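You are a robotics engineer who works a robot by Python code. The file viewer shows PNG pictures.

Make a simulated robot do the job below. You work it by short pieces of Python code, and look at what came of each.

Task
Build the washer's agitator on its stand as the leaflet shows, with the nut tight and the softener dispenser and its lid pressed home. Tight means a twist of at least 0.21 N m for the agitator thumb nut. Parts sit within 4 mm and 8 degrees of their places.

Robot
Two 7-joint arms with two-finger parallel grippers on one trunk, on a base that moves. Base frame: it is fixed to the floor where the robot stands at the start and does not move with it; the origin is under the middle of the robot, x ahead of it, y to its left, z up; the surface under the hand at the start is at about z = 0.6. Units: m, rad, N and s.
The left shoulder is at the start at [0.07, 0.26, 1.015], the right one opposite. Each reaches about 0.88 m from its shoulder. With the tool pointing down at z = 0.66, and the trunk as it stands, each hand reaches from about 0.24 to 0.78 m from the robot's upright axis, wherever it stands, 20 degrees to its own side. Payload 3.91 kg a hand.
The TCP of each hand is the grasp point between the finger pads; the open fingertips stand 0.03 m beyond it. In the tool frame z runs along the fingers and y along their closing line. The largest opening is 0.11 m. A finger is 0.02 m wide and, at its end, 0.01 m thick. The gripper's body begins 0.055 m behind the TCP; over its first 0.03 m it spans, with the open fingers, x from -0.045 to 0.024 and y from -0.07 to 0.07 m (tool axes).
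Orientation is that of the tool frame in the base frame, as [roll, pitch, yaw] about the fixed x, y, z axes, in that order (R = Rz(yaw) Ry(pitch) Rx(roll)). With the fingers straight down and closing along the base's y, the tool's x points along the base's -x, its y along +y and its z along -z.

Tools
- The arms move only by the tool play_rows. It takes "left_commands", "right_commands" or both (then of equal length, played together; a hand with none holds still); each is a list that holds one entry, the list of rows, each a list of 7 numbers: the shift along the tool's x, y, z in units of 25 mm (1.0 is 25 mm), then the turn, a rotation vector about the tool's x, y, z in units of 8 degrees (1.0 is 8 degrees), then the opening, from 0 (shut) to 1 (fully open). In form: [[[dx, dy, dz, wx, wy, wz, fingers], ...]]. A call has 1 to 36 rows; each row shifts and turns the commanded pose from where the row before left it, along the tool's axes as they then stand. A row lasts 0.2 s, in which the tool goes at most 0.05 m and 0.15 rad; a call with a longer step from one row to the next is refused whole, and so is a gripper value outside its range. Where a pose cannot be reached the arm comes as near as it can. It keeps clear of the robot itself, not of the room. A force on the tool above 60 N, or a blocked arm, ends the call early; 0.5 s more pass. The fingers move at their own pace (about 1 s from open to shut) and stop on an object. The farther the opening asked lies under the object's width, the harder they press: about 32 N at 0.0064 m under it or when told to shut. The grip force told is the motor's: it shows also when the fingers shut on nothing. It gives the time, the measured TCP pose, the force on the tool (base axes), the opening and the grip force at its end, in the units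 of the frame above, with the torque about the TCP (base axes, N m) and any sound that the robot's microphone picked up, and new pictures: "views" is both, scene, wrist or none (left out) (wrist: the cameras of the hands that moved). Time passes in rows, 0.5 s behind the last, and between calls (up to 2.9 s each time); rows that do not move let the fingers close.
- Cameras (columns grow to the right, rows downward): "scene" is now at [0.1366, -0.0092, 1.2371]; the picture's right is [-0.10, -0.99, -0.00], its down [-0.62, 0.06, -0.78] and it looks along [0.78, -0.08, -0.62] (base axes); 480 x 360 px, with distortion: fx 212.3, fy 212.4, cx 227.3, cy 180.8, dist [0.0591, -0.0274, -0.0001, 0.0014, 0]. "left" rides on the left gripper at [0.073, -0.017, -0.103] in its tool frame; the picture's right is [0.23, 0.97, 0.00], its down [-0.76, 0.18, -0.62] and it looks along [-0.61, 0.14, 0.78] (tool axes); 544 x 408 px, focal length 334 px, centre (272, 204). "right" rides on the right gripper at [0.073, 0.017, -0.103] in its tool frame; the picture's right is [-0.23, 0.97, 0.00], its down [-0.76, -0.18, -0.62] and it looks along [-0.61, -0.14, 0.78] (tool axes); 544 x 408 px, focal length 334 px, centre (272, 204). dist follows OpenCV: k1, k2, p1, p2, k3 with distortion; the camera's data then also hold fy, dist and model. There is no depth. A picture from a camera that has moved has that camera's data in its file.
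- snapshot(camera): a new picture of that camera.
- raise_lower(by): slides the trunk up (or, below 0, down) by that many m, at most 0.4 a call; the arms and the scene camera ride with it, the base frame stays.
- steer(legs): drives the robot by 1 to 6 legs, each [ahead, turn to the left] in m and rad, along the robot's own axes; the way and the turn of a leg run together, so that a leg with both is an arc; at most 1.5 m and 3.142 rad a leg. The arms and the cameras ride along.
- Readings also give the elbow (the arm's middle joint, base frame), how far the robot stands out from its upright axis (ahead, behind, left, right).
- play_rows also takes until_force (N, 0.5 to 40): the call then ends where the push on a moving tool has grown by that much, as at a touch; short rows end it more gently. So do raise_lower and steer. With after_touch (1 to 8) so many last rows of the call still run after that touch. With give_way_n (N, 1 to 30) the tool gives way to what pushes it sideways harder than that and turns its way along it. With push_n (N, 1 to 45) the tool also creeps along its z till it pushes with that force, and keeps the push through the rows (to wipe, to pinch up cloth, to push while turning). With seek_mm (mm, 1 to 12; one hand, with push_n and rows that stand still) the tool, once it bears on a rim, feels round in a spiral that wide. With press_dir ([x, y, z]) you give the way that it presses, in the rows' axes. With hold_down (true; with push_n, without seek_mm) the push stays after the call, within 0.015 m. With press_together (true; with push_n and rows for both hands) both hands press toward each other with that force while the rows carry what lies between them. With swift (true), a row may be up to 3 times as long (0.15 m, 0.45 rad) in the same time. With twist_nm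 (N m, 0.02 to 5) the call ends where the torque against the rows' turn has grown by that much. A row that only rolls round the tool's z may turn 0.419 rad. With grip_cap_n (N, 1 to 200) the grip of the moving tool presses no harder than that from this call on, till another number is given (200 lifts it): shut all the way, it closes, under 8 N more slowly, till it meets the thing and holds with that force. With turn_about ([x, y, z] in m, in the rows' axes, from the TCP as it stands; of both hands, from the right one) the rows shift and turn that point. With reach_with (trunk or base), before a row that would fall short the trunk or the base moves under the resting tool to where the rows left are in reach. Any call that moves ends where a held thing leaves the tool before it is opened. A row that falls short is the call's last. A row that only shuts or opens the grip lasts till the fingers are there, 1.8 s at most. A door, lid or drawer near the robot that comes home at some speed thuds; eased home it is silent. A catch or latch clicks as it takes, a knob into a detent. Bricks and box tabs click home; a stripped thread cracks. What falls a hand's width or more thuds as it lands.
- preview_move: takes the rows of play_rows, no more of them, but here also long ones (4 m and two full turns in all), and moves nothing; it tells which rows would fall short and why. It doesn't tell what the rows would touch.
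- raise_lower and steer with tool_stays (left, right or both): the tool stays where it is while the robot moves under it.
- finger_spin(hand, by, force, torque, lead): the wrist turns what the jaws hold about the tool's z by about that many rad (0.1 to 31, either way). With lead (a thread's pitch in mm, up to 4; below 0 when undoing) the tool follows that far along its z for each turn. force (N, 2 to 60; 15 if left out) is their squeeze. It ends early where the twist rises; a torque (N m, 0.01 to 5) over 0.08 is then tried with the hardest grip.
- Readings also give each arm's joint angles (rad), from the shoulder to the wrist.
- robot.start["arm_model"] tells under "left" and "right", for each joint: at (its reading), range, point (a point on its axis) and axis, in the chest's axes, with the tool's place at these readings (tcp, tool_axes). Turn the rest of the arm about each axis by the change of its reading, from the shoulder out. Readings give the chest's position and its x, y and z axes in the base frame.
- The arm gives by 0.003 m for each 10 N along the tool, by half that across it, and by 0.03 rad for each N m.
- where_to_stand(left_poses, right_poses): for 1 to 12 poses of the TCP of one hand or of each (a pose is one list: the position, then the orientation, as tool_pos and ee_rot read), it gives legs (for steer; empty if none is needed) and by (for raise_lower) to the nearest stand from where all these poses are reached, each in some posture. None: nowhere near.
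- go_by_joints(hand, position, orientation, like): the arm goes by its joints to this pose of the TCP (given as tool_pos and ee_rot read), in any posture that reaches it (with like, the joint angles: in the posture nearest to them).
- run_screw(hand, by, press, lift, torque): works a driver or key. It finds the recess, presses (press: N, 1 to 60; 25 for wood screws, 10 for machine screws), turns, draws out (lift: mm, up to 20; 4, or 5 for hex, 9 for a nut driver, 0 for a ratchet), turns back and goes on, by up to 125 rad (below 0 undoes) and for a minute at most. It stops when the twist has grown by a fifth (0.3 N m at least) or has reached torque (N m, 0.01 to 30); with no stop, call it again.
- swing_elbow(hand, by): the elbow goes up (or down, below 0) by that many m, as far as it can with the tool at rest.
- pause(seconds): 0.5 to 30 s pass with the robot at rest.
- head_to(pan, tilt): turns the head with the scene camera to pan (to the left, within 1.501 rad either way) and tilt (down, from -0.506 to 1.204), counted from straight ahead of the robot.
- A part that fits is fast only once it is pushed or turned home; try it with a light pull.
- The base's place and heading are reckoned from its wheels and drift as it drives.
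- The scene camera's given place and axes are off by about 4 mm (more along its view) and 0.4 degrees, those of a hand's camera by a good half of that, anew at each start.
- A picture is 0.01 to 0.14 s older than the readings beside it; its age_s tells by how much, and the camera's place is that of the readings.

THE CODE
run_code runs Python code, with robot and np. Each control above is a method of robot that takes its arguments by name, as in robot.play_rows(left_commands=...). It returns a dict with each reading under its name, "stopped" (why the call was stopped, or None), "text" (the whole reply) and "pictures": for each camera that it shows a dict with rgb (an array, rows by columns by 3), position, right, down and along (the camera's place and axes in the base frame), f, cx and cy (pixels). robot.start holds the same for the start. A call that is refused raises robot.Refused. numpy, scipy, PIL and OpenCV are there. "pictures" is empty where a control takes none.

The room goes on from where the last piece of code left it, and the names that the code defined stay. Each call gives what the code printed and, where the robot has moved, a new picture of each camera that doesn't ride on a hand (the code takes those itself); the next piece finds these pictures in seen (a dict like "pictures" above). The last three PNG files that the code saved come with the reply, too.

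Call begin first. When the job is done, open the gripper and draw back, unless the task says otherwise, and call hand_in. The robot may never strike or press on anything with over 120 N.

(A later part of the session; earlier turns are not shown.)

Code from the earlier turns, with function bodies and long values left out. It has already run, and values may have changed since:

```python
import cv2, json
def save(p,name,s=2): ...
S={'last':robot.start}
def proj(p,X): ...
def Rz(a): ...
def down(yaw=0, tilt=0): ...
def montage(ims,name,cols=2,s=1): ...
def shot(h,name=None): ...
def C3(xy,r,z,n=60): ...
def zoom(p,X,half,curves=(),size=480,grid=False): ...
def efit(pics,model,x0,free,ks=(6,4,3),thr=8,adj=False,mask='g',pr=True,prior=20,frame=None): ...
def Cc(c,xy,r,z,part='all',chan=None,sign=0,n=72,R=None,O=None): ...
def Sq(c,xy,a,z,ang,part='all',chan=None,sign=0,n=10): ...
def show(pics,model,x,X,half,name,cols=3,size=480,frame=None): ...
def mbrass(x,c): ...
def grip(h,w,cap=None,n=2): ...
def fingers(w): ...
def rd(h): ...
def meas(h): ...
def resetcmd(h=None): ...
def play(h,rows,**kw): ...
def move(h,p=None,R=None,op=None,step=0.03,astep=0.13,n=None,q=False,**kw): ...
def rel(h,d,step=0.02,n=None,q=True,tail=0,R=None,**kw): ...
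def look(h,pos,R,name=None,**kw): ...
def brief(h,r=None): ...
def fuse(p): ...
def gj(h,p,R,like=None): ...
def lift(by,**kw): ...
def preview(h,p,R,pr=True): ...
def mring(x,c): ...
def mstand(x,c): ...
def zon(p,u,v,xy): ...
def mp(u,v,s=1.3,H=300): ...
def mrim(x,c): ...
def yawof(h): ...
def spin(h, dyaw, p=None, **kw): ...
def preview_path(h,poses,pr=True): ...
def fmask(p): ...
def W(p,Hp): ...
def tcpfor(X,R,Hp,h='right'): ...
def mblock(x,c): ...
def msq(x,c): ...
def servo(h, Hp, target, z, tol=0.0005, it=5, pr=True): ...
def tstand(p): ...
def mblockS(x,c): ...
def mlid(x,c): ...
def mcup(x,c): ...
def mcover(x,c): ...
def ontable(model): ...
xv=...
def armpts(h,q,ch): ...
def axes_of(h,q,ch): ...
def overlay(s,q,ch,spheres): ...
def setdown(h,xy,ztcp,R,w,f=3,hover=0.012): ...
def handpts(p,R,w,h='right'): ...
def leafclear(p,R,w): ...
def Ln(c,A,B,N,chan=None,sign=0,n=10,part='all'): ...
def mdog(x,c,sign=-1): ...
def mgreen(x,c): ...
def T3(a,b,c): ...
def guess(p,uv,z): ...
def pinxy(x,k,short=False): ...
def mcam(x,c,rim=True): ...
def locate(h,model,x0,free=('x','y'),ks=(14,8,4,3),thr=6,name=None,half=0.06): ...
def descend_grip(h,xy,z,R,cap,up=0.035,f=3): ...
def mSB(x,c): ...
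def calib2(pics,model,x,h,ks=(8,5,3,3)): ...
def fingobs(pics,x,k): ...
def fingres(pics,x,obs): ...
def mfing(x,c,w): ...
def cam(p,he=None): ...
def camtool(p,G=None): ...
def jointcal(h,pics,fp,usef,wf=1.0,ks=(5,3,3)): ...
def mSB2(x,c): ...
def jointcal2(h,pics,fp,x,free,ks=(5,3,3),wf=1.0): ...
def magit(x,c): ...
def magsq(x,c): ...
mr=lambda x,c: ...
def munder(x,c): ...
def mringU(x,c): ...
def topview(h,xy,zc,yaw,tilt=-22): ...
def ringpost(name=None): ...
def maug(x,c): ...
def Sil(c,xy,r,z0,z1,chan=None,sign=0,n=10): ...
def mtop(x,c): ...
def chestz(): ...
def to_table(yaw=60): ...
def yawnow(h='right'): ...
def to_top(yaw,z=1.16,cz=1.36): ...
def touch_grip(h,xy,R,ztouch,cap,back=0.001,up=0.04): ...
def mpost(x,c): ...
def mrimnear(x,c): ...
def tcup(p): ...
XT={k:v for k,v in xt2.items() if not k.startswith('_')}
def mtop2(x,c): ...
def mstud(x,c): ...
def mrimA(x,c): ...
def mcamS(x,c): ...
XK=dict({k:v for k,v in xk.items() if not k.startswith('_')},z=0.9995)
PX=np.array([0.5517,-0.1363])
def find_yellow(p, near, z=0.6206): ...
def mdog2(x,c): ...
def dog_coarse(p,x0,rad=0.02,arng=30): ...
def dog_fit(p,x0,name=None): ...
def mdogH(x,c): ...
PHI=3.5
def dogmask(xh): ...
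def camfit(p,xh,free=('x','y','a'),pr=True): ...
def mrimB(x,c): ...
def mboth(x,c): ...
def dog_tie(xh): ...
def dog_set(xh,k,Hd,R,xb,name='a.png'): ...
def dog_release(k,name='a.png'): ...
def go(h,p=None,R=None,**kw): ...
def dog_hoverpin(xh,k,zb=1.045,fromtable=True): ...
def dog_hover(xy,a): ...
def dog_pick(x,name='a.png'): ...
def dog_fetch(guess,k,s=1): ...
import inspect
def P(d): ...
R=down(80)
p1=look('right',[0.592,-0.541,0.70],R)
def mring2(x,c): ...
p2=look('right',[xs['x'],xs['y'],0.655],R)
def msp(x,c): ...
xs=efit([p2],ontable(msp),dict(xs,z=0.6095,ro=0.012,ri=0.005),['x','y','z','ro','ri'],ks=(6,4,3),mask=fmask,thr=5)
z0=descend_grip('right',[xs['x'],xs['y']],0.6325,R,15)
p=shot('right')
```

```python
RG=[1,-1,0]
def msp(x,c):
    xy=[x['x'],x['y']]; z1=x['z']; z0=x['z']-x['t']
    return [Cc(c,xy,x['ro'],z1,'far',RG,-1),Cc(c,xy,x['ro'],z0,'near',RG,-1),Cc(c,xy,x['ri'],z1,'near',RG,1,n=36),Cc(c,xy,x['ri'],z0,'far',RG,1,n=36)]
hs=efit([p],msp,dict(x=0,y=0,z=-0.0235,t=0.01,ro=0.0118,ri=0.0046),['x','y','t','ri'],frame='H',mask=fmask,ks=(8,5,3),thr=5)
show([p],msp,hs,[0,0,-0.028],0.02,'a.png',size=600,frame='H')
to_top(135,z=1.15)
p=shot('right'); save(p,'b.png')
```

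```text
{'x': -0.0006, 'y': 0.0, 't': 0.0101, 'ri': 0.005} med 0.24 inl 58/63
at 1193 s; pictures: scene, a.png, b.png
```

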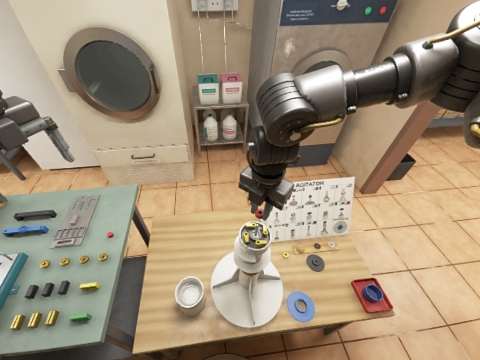

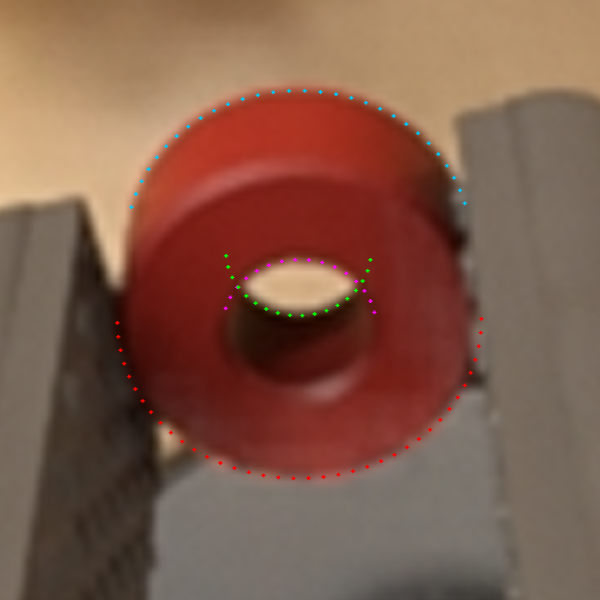

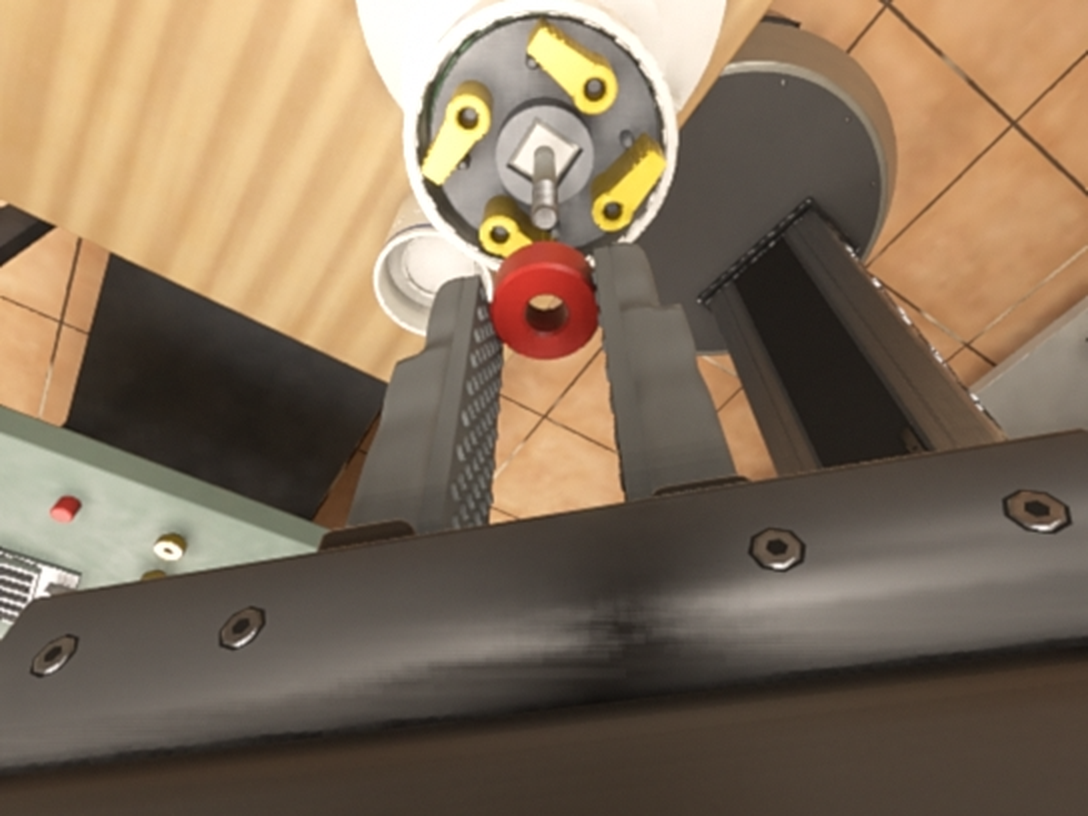

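```python
def heldmask(xy,r,z0,z1):
    def f(p):
        m=fmask(p); c=camtool(p)
        pts=np.vstack([C3(xy,r+0.0012,z0-0.0005),C3(xy,r+0.0012,z1+0.0005)])
        cv2.fillConvexPoly(m,cv2.convexHull(proj(c,pts).round().astype(np.int32)),0); return m
    return f
def mhub(x,c):
    xy=[x['x'],x['y']]
    return [Sq(c,xy,0.0176,1.015,-1.1,'near',[1,1,1],-1),Cc(c,xy,0.0169,1.018,'near',[1,1,1],-1)]+mrimA(x,c)[:2]
HM=heldmask([hs['x'],hs['y']],0.012,-0.0335,-0.0235)
Hs=[hs['x'],hs['y'],-0.0335]
R=down(135)
p=look('right',tcpfor(np.r_[PX,1.105],R,Hs),R)
s=efit([p],mstud,dict(XT,x=PX[0],y=PX[1]),['x','y'],ks=(5,3,2),mask=HM,thr=5)
xr=efit([p],mhub,dict(XT,x=s['x'],y=s['y']),['x','y','dx','dy'],ks=(4,3,2),mask=HM,thr=5)
show([p],lambda x,c:mstud(s,c)+mhub(xr,c),s,np.r_[PX,1.03],0.05,'a.png',size=800)
print(W(p,Hs))
```

```text
{'x': 0.5507, 'y': -0.1356} med 0.11 inl 18/18
{'x': 0.5506, 'y': -0.1358, 'dx': 0.0017, 'dy': -0.0001} med 0.18 inl 48/59
[ 0.5508 -0.1367  1.1047]
at 1194 s; pictures: scene, a.png
```

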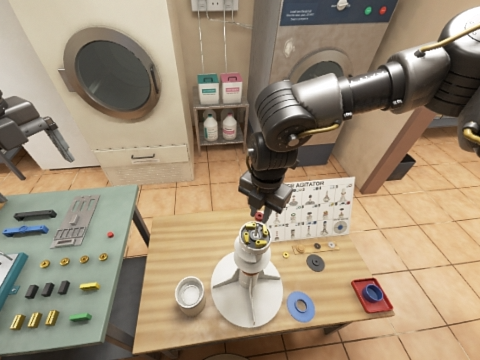

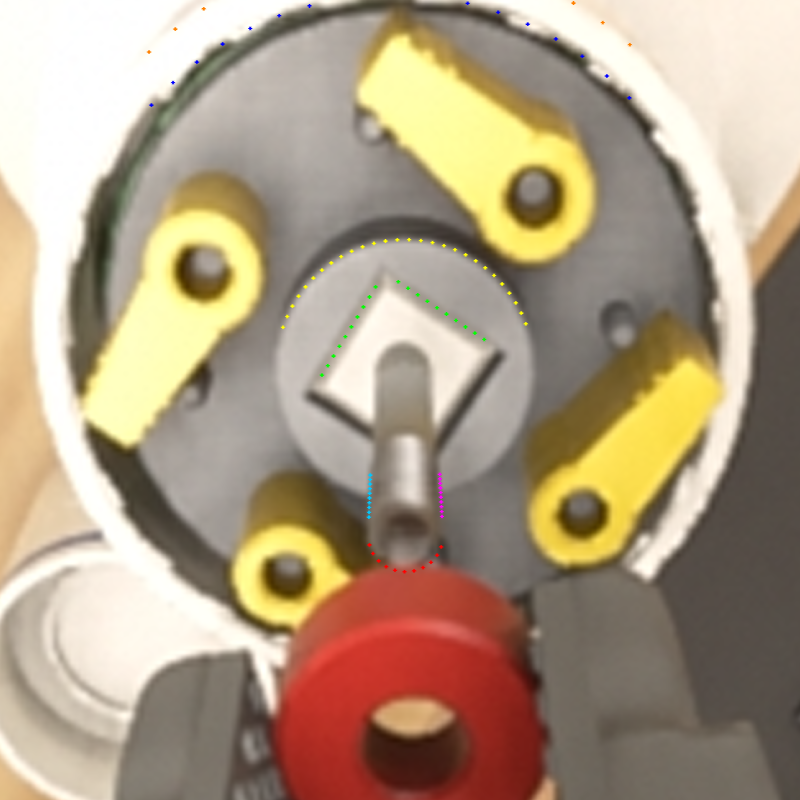

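```python
def tg(p):
    x=efit([p],mhub,xr,['x','y'],ks=(4,3,2),mask=HM,thr=5,pr=False); S['lastfit']=x; return np.array([x['x'],x['y']])
d=tg(p)-W(p,Hs)[:2]
rel('right',np.r_[d,1.073-W(p,Hs)[2]],n=5,tail=1)
p,d=servo('right',Hs,tg,1.0725,tol=0.0004,it=7)
show([p],mhub,S['lastfit'],np.r_[PX,1.045],0.05,'a.png',size=600)
r=rel('right',[0,0,-0.014],n=14,until_force=2,q=False)
p=shot('right'); print(W(p,Hs),tg(p)); show([p],mhub,S['lastfit'],np.r_[PX,1.045],0.05,'b.png',size=600)
```

```text
servo [ 0.24 -0.49 -0.93]
  servo [ 0.08 -0.17 -0.43]
right p [ 0.5507 -0.135   1.092 ] z [-0.003 -0.001 -1.   ] yaw 134.9 F [0.7, -1.1, -0.2] T [-0.04, 0.03, 0.0] w 0.0234 15.6 | stop:  | 
[ 0.551  -0.1352  1.0585] [ 0.551  -0.1354]
at 1199 s; pictures: scene, a.png, b.png
```

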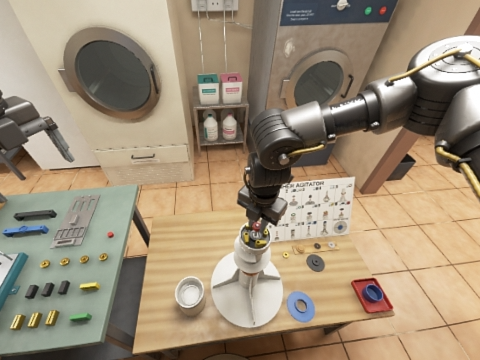

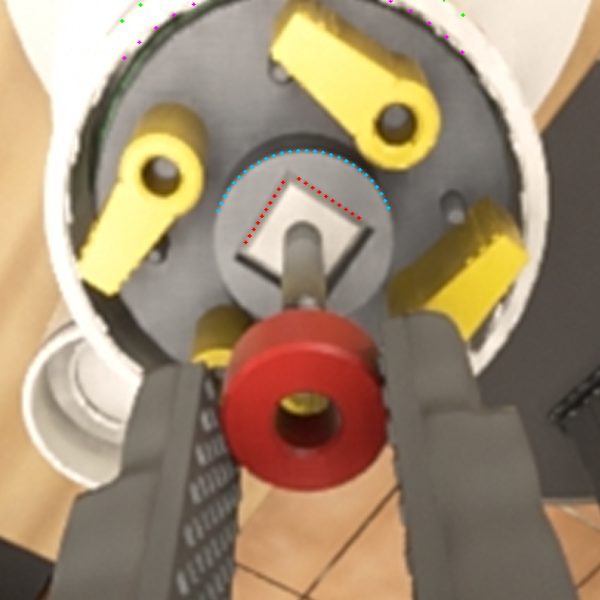

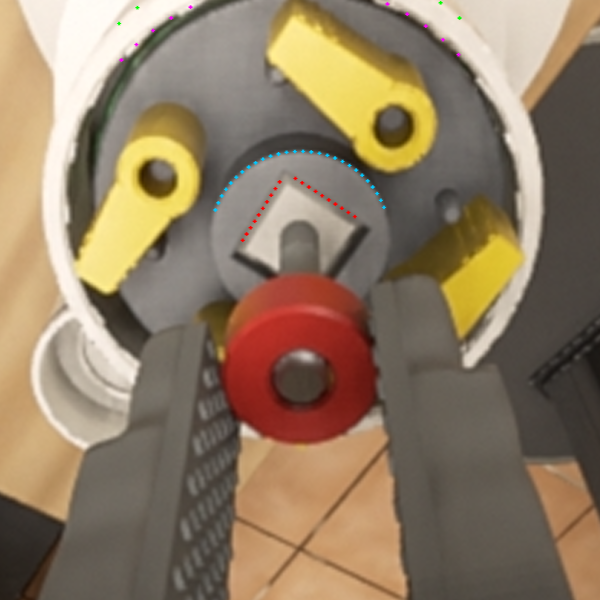

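```python
r=rel('right',[0,0,-0.030],n=15,until_force=3,q=False)
p=shot('right'); print(W(p,Hs),tg(p)); show([p],mhub,S['lastfit'],np.r_[PX,1.03],0.05,'a.png',size=600)
if not r['stopped']:
    r=rel('right',[0,0,-0.014],n=14,until_force=3,q=False)
    p=shot('right'); print(W(p,Hs),tg(p)); show([p],mhub,S['lastfit'],np.r_[PX,1.025],0.05,'b.png',size=600)
```

```text
right p [ 0.5504 -0.1355  1.0623] z [-0.002 -0.002 -1.   ] yaw 134.8 F [-0.2, -0.1, 0.0] T [-0.03, 0.0, 0.0] w 0.0234 15.8 | stop:  | 
[ 0.5509 -0.1358  1.0289] [ 0.5512 -0.1357]
right p [ 0.551  -0.1346  1.054 ] z [-0.002 -0.002 -1.   ] yaw 134.8 F [1.0, -0.5, -0.1] T [-0.02, -0.02, -0.01] w 0.0234 14.6 | stop: stopped in row 11 (right hand): the force on the tool changed by as much as was asked; the commanded pose now lies on the row's line, as far along as the tool got | 
[ 0.5514 -0.1349  1.0202] [ 0.5513 -0.1354]
at 1205 s; pictures: scene, a.png, b.png
```

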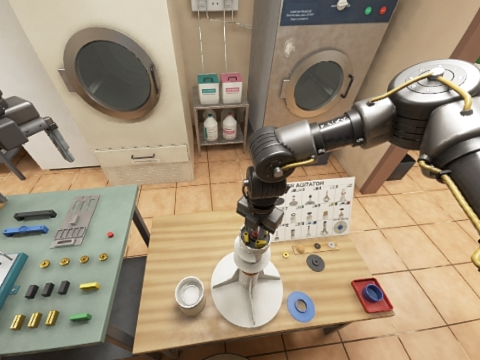

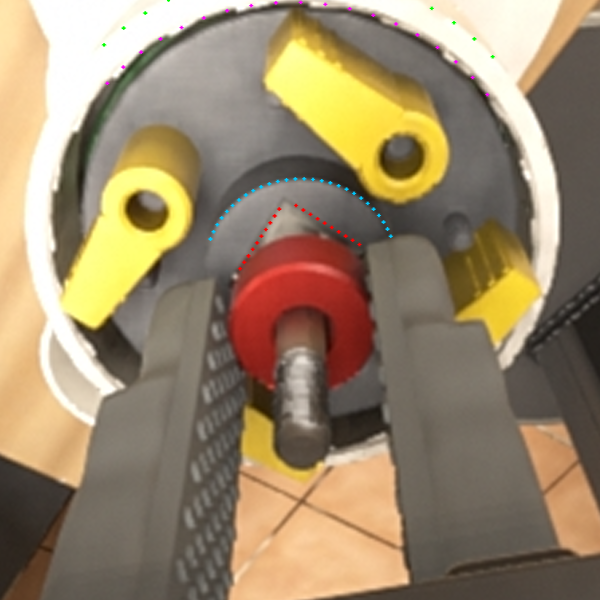

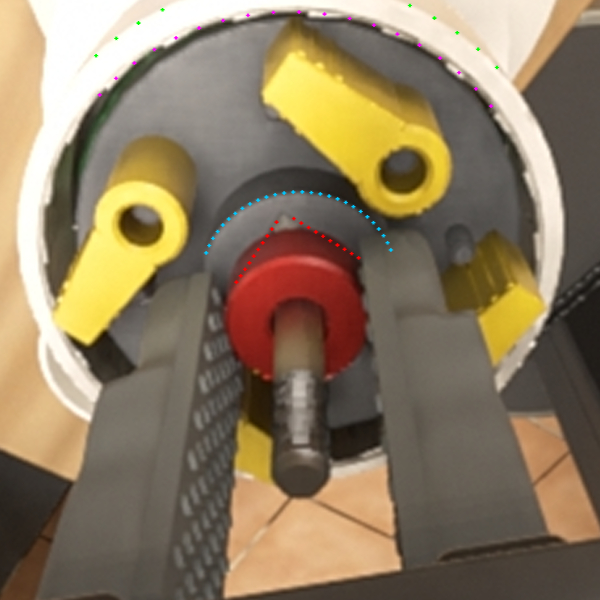

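```python
grip('right',0.028,n=3); brief('right')
rel('right',[0,0,0.012],n=4); rel('right',[0,0,0.06],n=4)
grip('right',0.09)
p=look('right',np.r_[PX-Rz(135)[:2,0]*0.005,1.115],down(135))
c0=tg(p)
x=efit([p],msp,dict(x=c0[0],y=c0[1],z=1.028,t=0.01,ro=0.0118,ri=0.005),['x','y'],ks=(5,3),mask=fmask,thr=5)
print(c0)
show([p],lambda x,c:msp(x,c)[:2]+mhub(S['lastfit'],c),x,np.r_[PX,1.025],0.05,'a.png',size=700)
```

```text
right p [ 0.5512 -0.1353  1.0538] z [ 0.005 -0.003 -1.   ] yaw 134.8 F [-0.13, -0.23, -0.2] T [-0.01, 0.0, -0.01] w 0.0281 0.1 | stop:  | 
{'x': 0.5506, 'y': -0.1339} med 0.34 inl 58/71
[ 0.5512 -0.1355]
at 1211 s; pictures: scene, a.png
```

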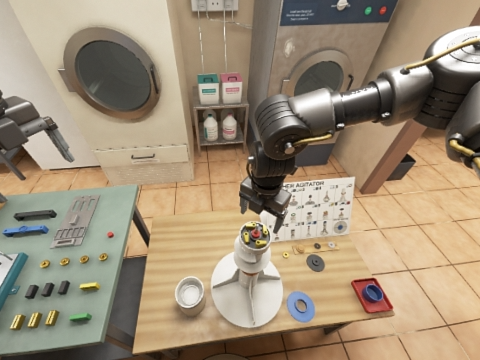

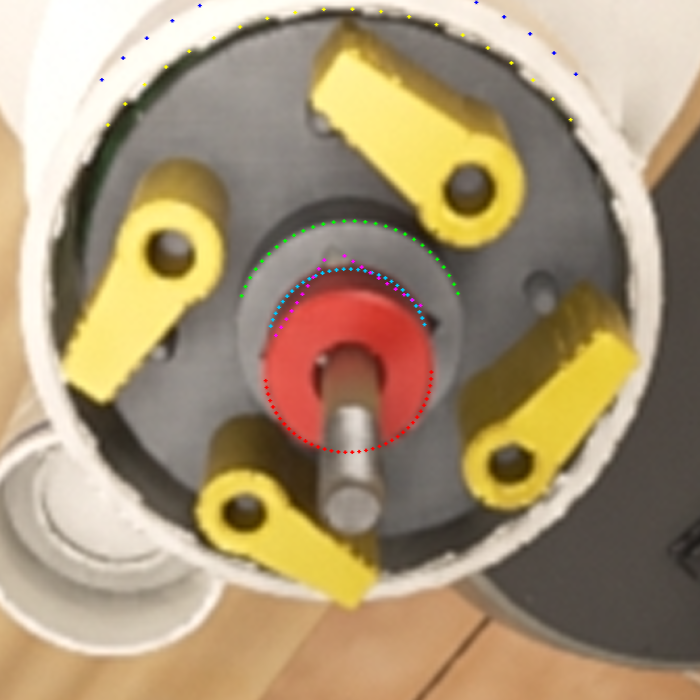

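```python
to_table(90); grip('right',0.05)
R=down(90)
p1=look('right',[0.607,-0.471,0.70],R)
xc=efit([p1],ontable(mcover),dict(xv,x=0.607,y=-0.471),['x','y'],ks=(14,8,4,3),mask=fmask,thr=6)
p2=look('right',[xc['x'],xc['y'],0.66],R)
xc=efit([p2],ontable(mcover),xc,['x','y'],ks=(6,4,3),mask=fmask,thr=6)
show([p1,p2],ontable(mcover),xc,[xc['x'],xc['y'],0.605],0.05,'a.png',size=500)
```

```text
{'x': 0.6067, 'y': -0.4711} med 0.20 inl 97/131
{'x': 0.6059, 'y': -0.4715} med 0.50 inl 83/114
at 1225 s; pictures: scene, a.png
```

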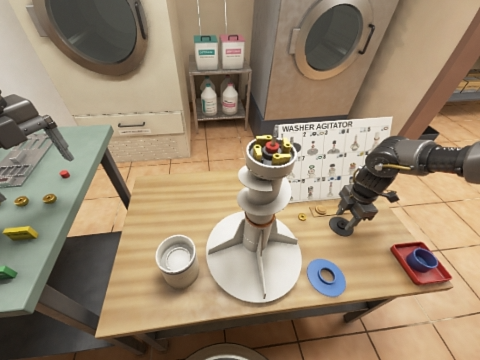

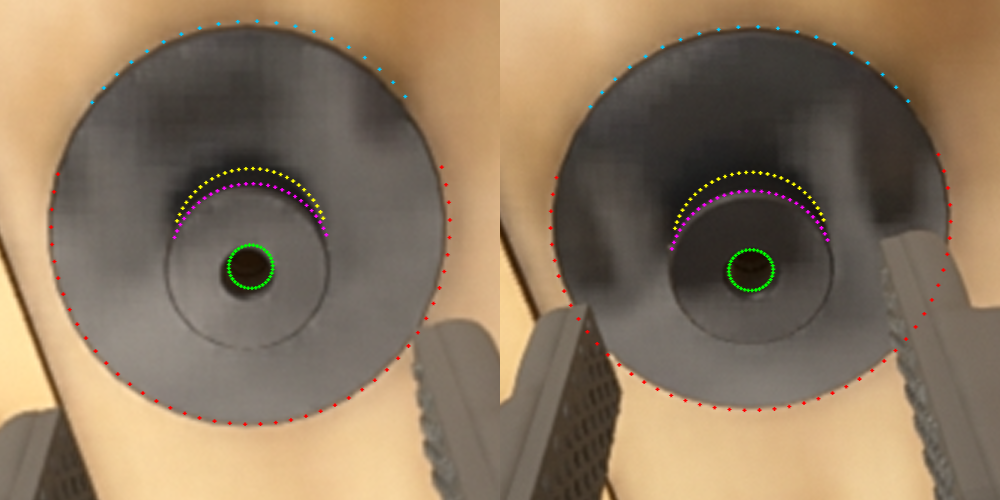

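```python
xc2=efit([p2],ontable(mcover),xc,['x','y','z','zb','rb','ri','ro'],ks=(5,4,3),mask=fmask,thr=5)
z0=descend_grip('right',[xc['x'],xc['y']],0.636,R,20,up=0.04)
p=shot('right'); save(p,'b.png')
zb0=0.600-z0
hc=efit([p],mcover,dict(xc2,x=0,y=0,z=xc2['z']-z0,t=xc2['z']-0.600,zb=xc2['zb']-z0),['x','y'],frame='H',mask=fmask,ks=(6,4,3),thr=5)
show([p],mcover,hc,[0,0,-0.028],0.05,'a.png',size=700,frame='H')
```

```text
{'x': 0.6059, 'y': -0.4717, 'z': 0.6044, 'zb': 0.6159, 'rb': 0.0161, 'ri': 0.0052, 'ro': 0.0394} med 0.18 inl 103/119
right p [ 0.606  -0.4715  0.6365] z [ 0.001  0.003 -1.   ] yaw 90.0 F [-0.18, 0.26, -0.21] T [0.01, 0.0, -0.01] w 0.0309 18.9 | stop:  | 
{'x': -0.0008, 'y': 0.0001} med 0.30 inl 63/86
at 1231 s; pictures: scene, b.png, a.png
```

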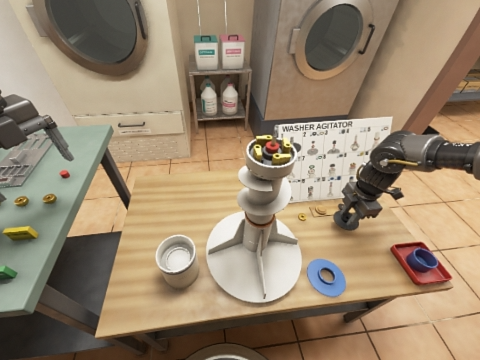

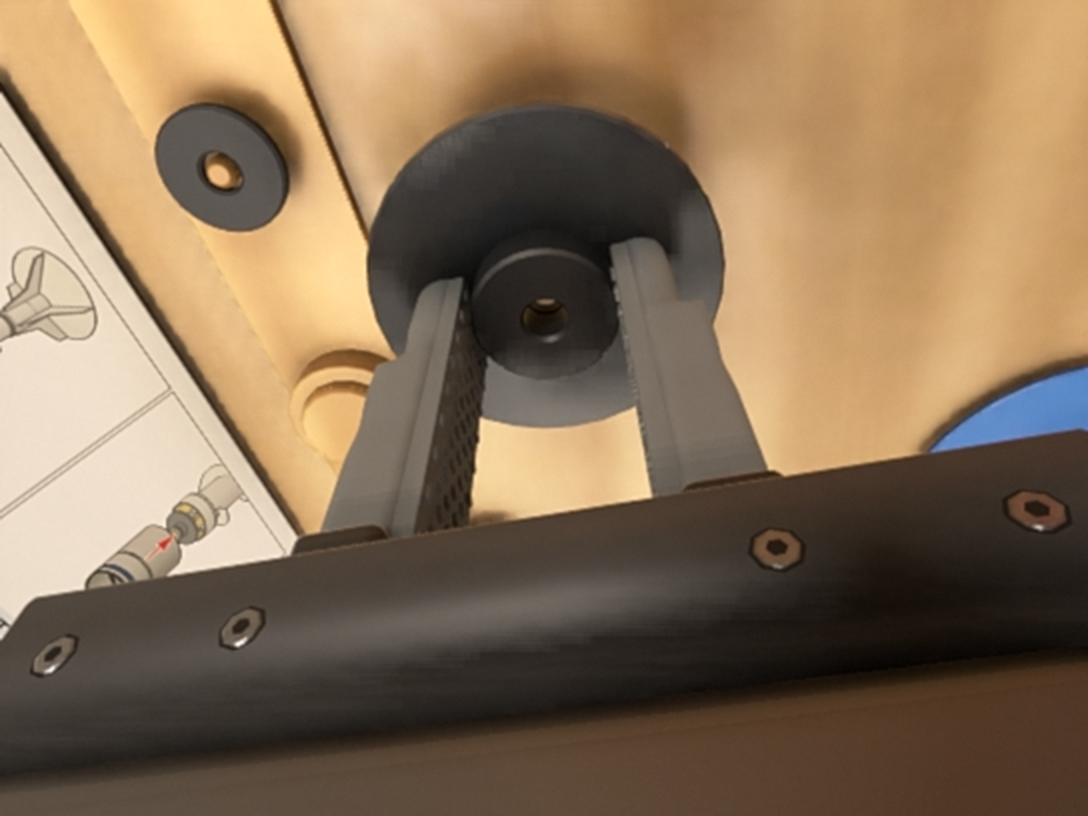

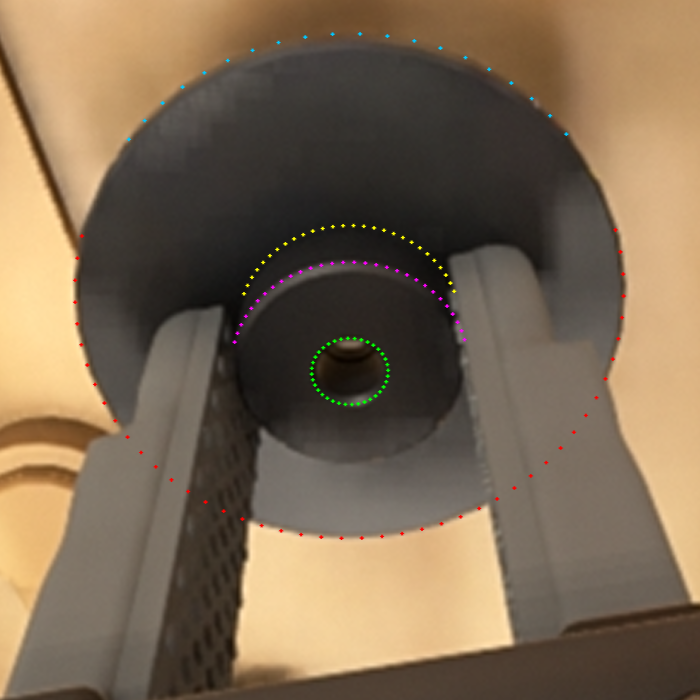

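```python
Hc=[-0.0006,0.0,-0.0365]
HM=heldmask([hc['x'],hc['y']],0.040,-0.0365,-0.032)
to_top(135,z=1.16)
R=down(135); fw=Rz(135)[:2,0]
p=look('right',tcpfor(np.r_[PX+fw*0.035,1.10],R,Hc),R)
s=efit([p],mstud,dict(XT,x=PX[0],y=PX[1]),['x','y'],ks=(5,3,2),mask=HM,thr=5)
xr=efit([p],lambda x,c:mhub(x,c)[1:],dict(xr,x=s['x'],y=s['y']),['x','y','dx','dy'],ks=(4,3,2),mask=HM,thr=5)
DG=[]
for j in range(4):
    h=pinxy(dict(XK,x=xr['x'],y=xr['y']),j); th=XK['a']+90*j
    g=efit([p],mdog2,dict(x=h[0],y=h[1],z=1.0263,a=th+90-PHI),['x','y','a'],ks=(4,3),mask=HM,thr=5)
    DG.append(dict(g,ox=g['x']-xr['x'],oy=g['y']-xr['y']))
def mref(x,c):
    out=mhub(x,c)[1:]
    for g in DG:
        if g['_n']>30: out+=mdog2(dict(g,x=x['x']+g['ox'],y=x['y']+g['oy']),c)
    return out
show([p],lambda x,c:mstud(s,c)+mref(xr,c),s,np.r_[PX,1.03],0.055,'a.png',size=800)
```

```text
{'x': 0.5519, 'y': -0.1376} med 0.18 inl 16/16
{'x': 0.5519, 'y': -0.1376, 'dx': 0.0017, 'dy': -0.0001} med 9.00 inl 0/0
{'x': 0.5808, 'y': -0.1355, 'a': 82.2664} med 0.14 inl 20/21
{'x': 0.5524, 'y': -0.109, 'a': 175.4421} med 9.00 inl 0/0
{'x': 0.5227, 'y': -0.1353, 'a': 264.0987} med 0.26 inl 36/38
{'x': 0.5514, 'y': -0.1662, 'a': 355.4421} med 9.00 inl 0/0
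at 1244 s; pictures: scene, a.png
```

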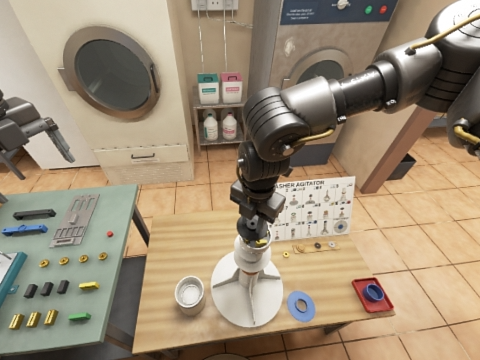

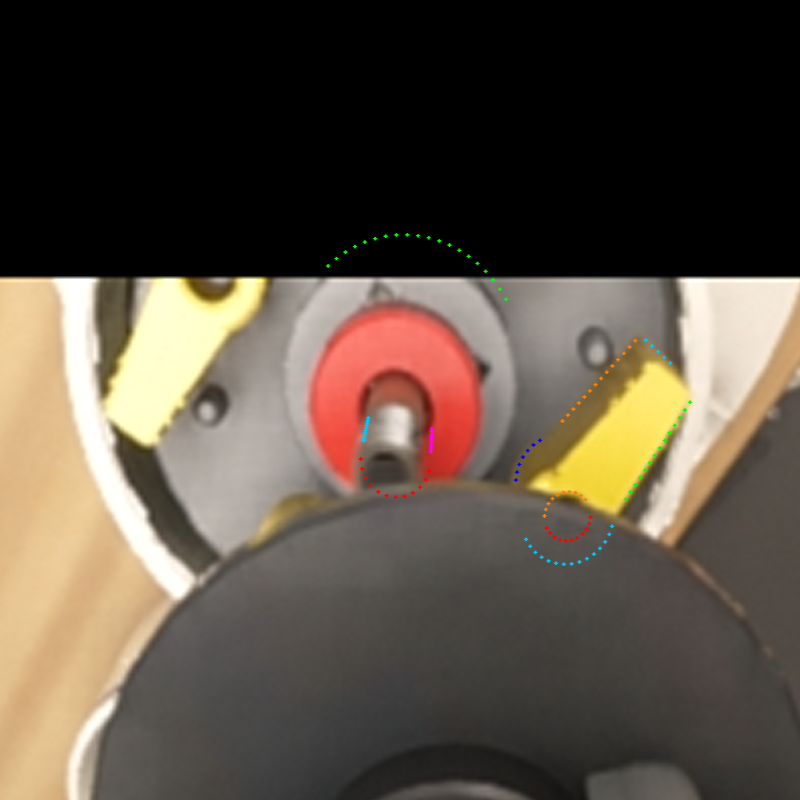

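```python
p=look('right',tcpfor(np.r_[0.551,-0.1355,1.095]+np.r_[fw*0.008,0],R,Hc),R)
xr=dict(xr,x=0.551,y=-0.1355,dx=0.0017,dy=-0.0001)
xr=efit([p],lambda x,c:mhub(x,c)[1:],xr,['x','y'],ks=(4,3,2),mask=HM,thr=5)
DG=[]
for j in range(4):
    h=pinxy(dict(XK,x=xr['x'],y=xr['y']),j); th=XK['a']+90*j
    g=efit([p],mdog2,dict(x=h[0],y=h[1],z=1.0263,a=th+90-PHI),['x','y','a'],ks=(4,3),mask=HM,thr=5)
    DG.append(dict(g,ox=g['x']-xr['x'],oy=g['y']-xr['y'])); print(np.round((np.array([g['x'],g['y']])-h)*1e3,2))
show([p],lambda x,c:mref(xr,c),s,np.r_[PX,1.03],0.055,'a.png',size=800)
```

```text
{'x': 0.5512, 'y': -0.1359} med 0.21 inl 3/4
{'x': 0.5802, 'y': -0.136, 'a': 85.4421} med 0.11 inl 28/30
[0.34 0.43]
{'x': 0.5517, 'y': -0.1072, 'a': 175.4421} med 9.00 inl 0/0
[0. 0.]
{'x': 0.5225, 'y': -0.1356, 'a': 266.0894} med 0.06 inl 3/3
[-0.02 -0.22]
{'x': 0.5505, 'y': -0.1642, 'a': 356.9753} med 0.30 inl 61/64
[-0.18  0.28]
at 1245 s; pictures: scene, a.png
```

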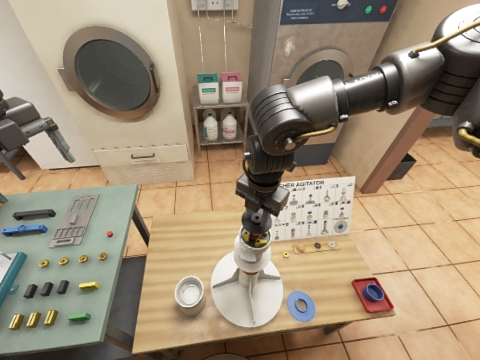

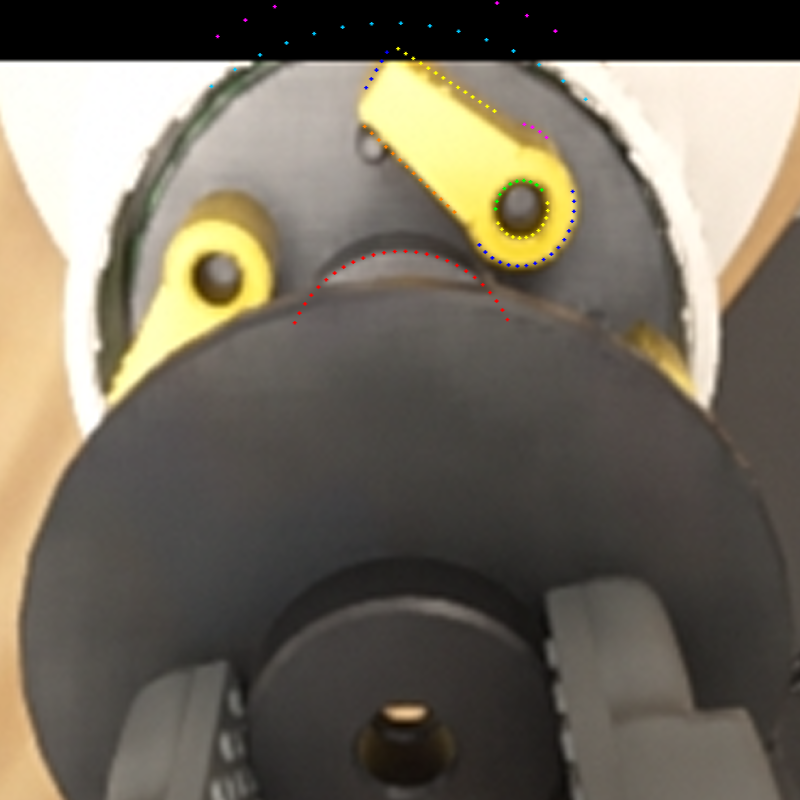

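```python
for g in DG: g['oy']-=0.0002
DG[0]['_n']=40
def tg(p):
    x=efit([p],mref,xr,['x','y'],ks=(4,3,2),mask=HM,thr=5,pr=False); S['lastfit']=x; return np.array([x['x'],x['y']])
d=tg(p)-W(p,Hc)[:2]
rel('right',np.r_[d,1.074-W(p,Hc)[2]],n=5,tail=1)
p,d=servo('right',Hc,tg,1.073,tol=0.0004,it=7); print(S['lastfit']['_n'])
show([p],mref,S['lastfit'],np.r_[PX,1.045],0.06,'a.png',size=600)
r=rel('right',[0,0,-0.016],n=16,until_force=2,q=False)
p=shot('right'); print(W(p,Hc),tg(p)); show([p],mref,S['lastfit'],np.r_[PX,1.045],0.06,'b.png',size=600)
```

```text
servo [ 1.11  0.7  -1.34]
  servo [-0.61 -0.37 -0.76]
  servo [0.15 0.41 0.18]
  servo [ 0.78 -0.93  0.64]
  servo [ 0.42  0.89 -0.08]
  servo [0.53 0.88 0.02]
  servo [ 0.19 -0.28 -1.08]
63
right p [ 0.5515 -0.1355  1.0948] z [ 0.002 -0.003 -1.   ] yaw 134.9 F [0.7, 1.0, 0.2] T [-0.02, 0.01, -0.01] w 0.0309 18.5 | stop:  | 
[ 0.552  -0.1357  1.0583] [ 0.5517 -0.136 ]
at 1254 s; pictures: scene, a.png, b.png
```

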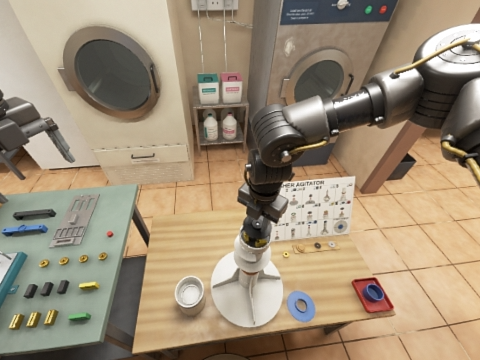

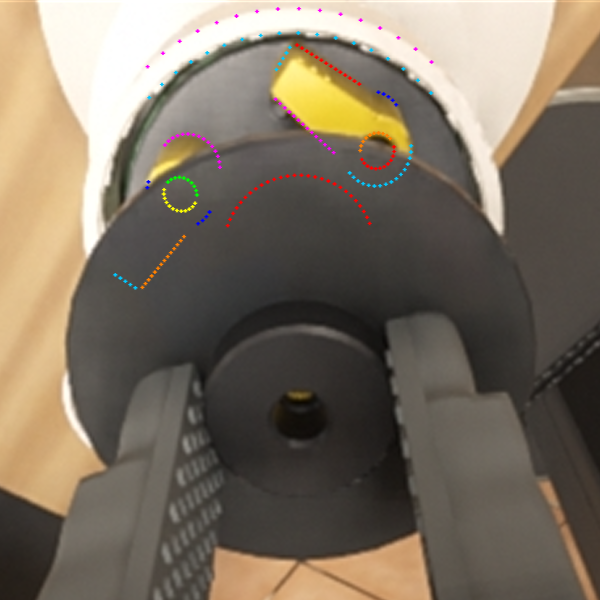

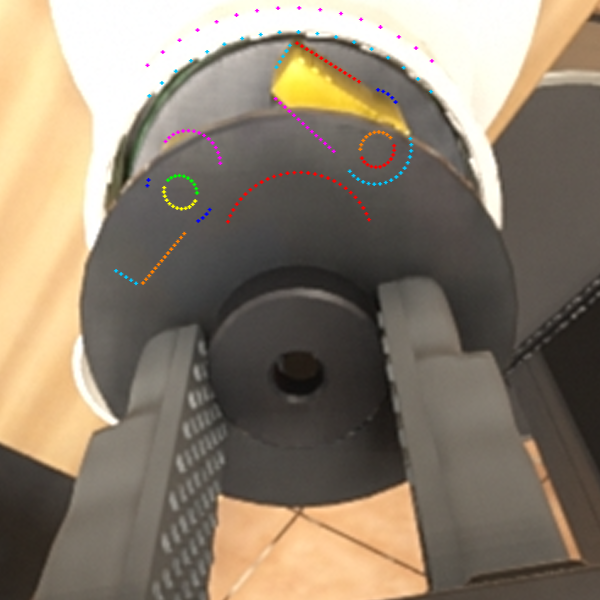

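```python
r=rel('right',[0,0,-0.022],n=11,until_force=3,q=False)
p=shot('right'); print(W(p,Hc))
if not r['stopped']:
    r=rel('right',[0,0,-0.012],n=12,until_force=4,q=False)
    p=shot('right'); print(W(p,Hc))
save(p,'b.png')
```

```text
right p [ 0.5515 -0.1354  1.0713] z [ 0.001 -0.002 -1.   ] yaw 134.8 F [0.0, 0.2, -0.5] T [0.04, -0.01, -0.02] w 0.0309 18.6 | stop:  | 
[ 0.5519 -0.1352  1.0348]
right p [ 0.5521 -0.1356  1.0678] z [ 0.001 -0.002 -1.   ] yaw 134.8 F [-0.3, -0.3, 0.5] T [0.01, 0.0, -0.04] w 0.0309 18.6 | stop: stopped in row 7 (right hand): the force on the tool changed by as much as was asked; the commanded pose now lies on the row's line, as far along as the tool got | 
[ 0.5527 -0.136   1.0315]
at 1259 s; pictures: scene, b.png
```

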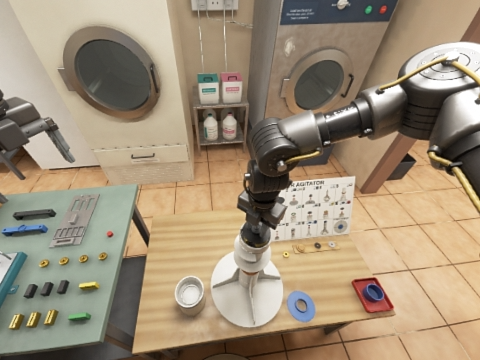

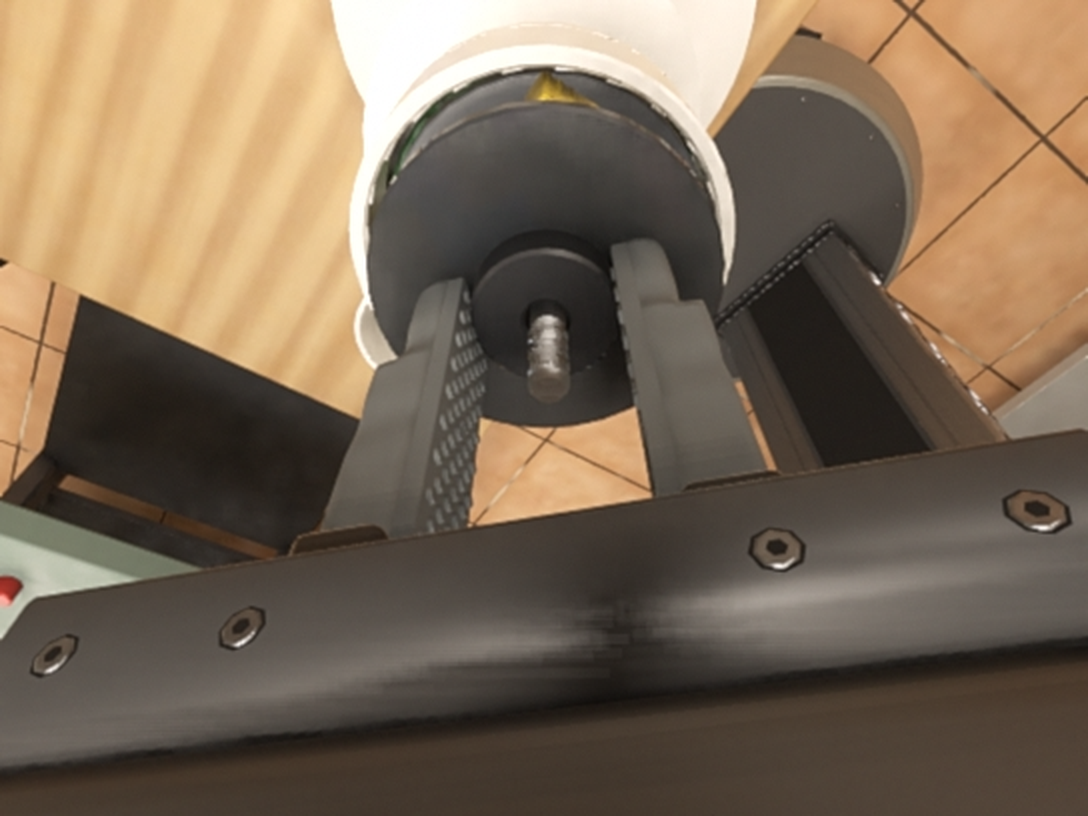

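```python
for i in range(4):
    r=rel('right',[0,0,-0.001],n=1,tail=2,q=False)
    if r.get('right_mean force',r['right_ft_force'])[2]>3: break
print('bottom',meas('right')[0][2]-0.0365)
grip('right',0.042,n=3); brief('right')
rel('right',[0,0,0.012],n=3); rel('right',[0,0,0.05],n=4)
grip('right',0.09)
p=look('right',np.r_[PX,1.125],down(135)); save(p,'b.png')
```

```text
right p [ 0.5512 -0.1356  1.0672] z [ 0.001 -0.002 -1.   ] yaw 134.8 F [0.26, 0.08, 2.68] T [0.02, -0.01, 0.01] w 0.0309 19.1 | stop:  | 
right p [ 0.5516 -0.1348  1.0681] z [ 0.003 -0.    -1.   ] yaw 134.8 F [0.34, -0.58, 4.96] T [0.02, -0.02, 0.01] w 0.0309 18.7 | stop:  | 
bottom 1.031582409035502
right p [ 0.5522 -0.1357  1.0672] z [ 0.    -0.002 -1.   ] yaw 134.8 F [0.14, -0.05, 0.21] T [-0.03, 0.0, -0.01] w 0.0419 0.1 | stop:  |
at 1266 s; pictures: scene, b.png
```

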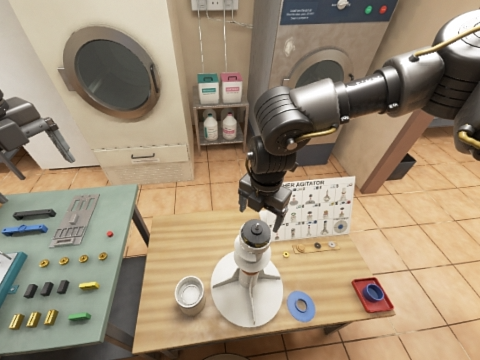

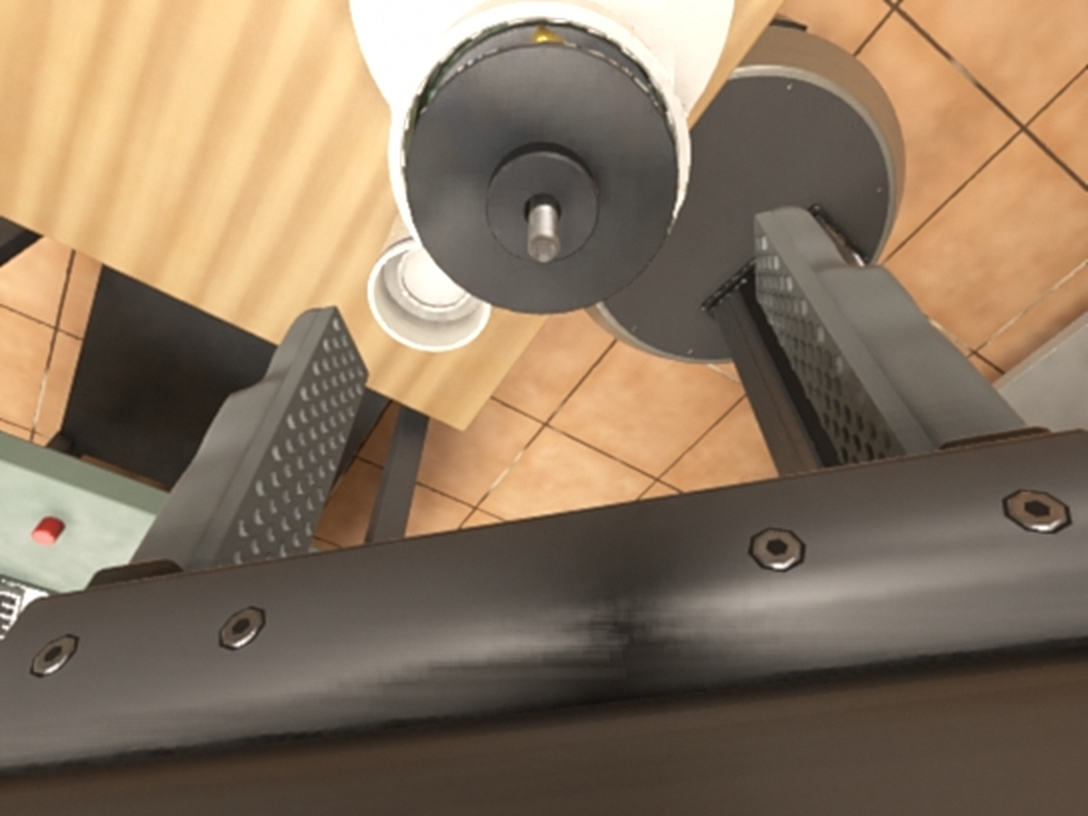

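```python
go('right',np.r_[PX+[0,-0.125],1.15],down(90))
Rs=down(90,42); ps=np.r_[PX+[0,-0.115],1.045]
print(preview('right',ps,Rs))
p=look('right',ps,Rs); brief('right')
def stack(zc,extra=()):
    def m(x,c):
        xy=[x['x'],x['y']]
        return [Cc(c,xy,0.0395,zc,'near'),Cc(c,xy,0.0395,zc+0.004,'all'),Cc(c,xy,0.016,zc+0.016,'all',n=36),Cc(c,[xy[0]+0.0017,xy[1]],0.0465,1.0168,'near'),Cc(c,xy,0.004,1.0688,'all',n=12)]+[Cc(c,xy,r,z,'near',n=36) for r,z in extra]
    return m
x0=dict(x=0.5512,y=-0.1357)
montage([zoom(p,np.r_[PX,1.035],0.06,(),700),zoom(p,np.r_[PX,1.035],0.06,[cv[0][cv[3]] for cv in stack(1.028)(x0,cam(p))],700)],'a.png')
```

```text
every row is in reach
True
right p [ 0.5515 -0.2512  1.0455] z [-0.006  0.667 -0.745] yaw 90.4 F [-0.23, -0.16, 0.14] T [0.02, 0.09, 0.0] w 0.0904 0.1 | stop:  |
at 1270 s; pictures: scene, a.png
```

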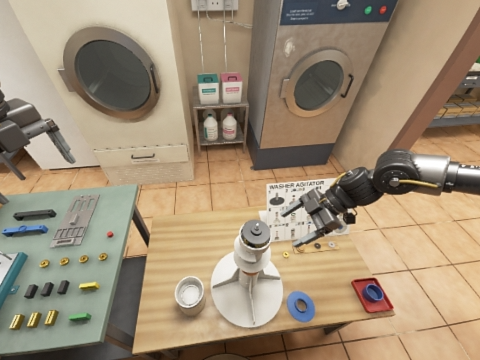

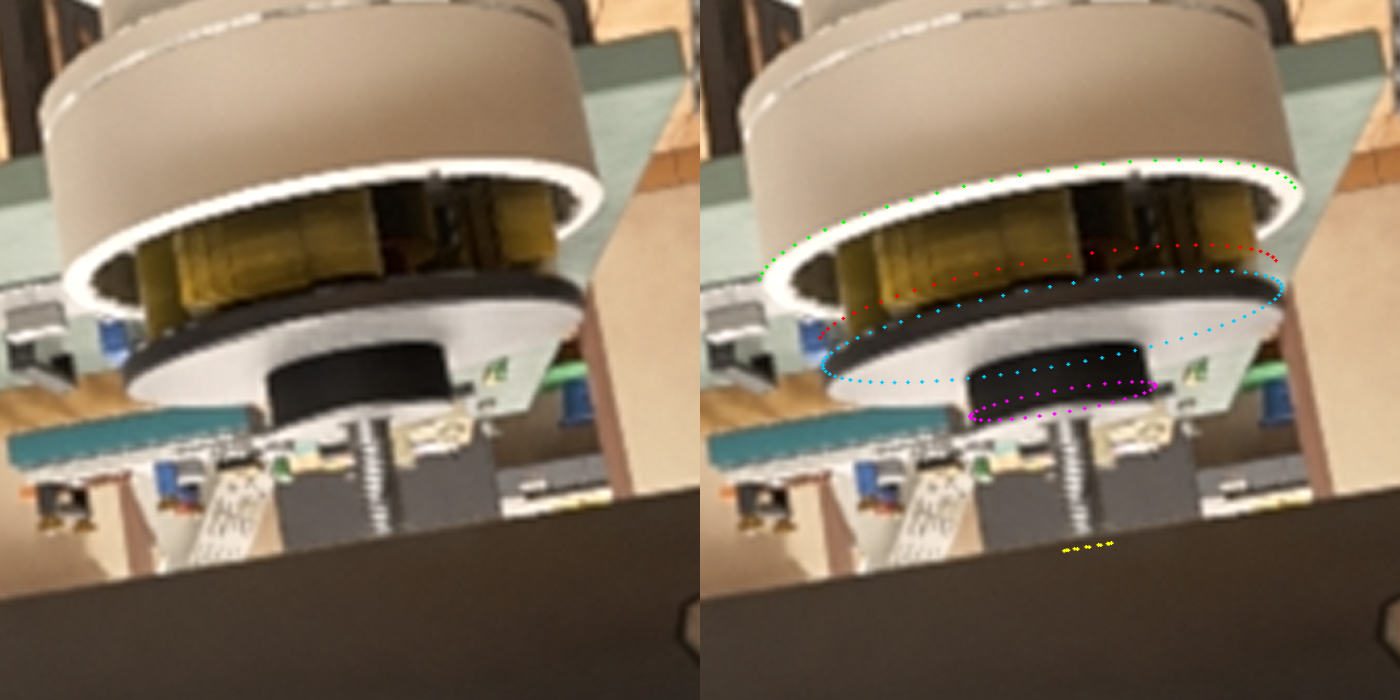

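```python
q=dict(p); q['rgb']=(255*(p['rgb']/255.)**0.5).astype(np.uint8)
c=cam(p); print(c['position'])
cur=[]
for g in DG[3:]:
    cur+= [cv[0] for cv in mdog2(dict(g,x=0.5512+g['ox'],y=-0.1357+g['oy']),c)]
cur+=[C3([0.5512,-0.1357],0.0118,1.028,40),C3([0.5512,-0.1357],0.0169,1.018,40)]
a=zoom(q,np.r_[PX,1.028],0.05,(),900)[::-1,::-1]; b=zoom(q,np.r_[PX,1.028],0.05,cur,900)[::-1,::-1]
montage([a[200:700],b[200:700]],'a.png',cols=1)
```

```text
[ 0.5368 -0.3721  1.0726]
at 1270 s; pictures: a.png
```

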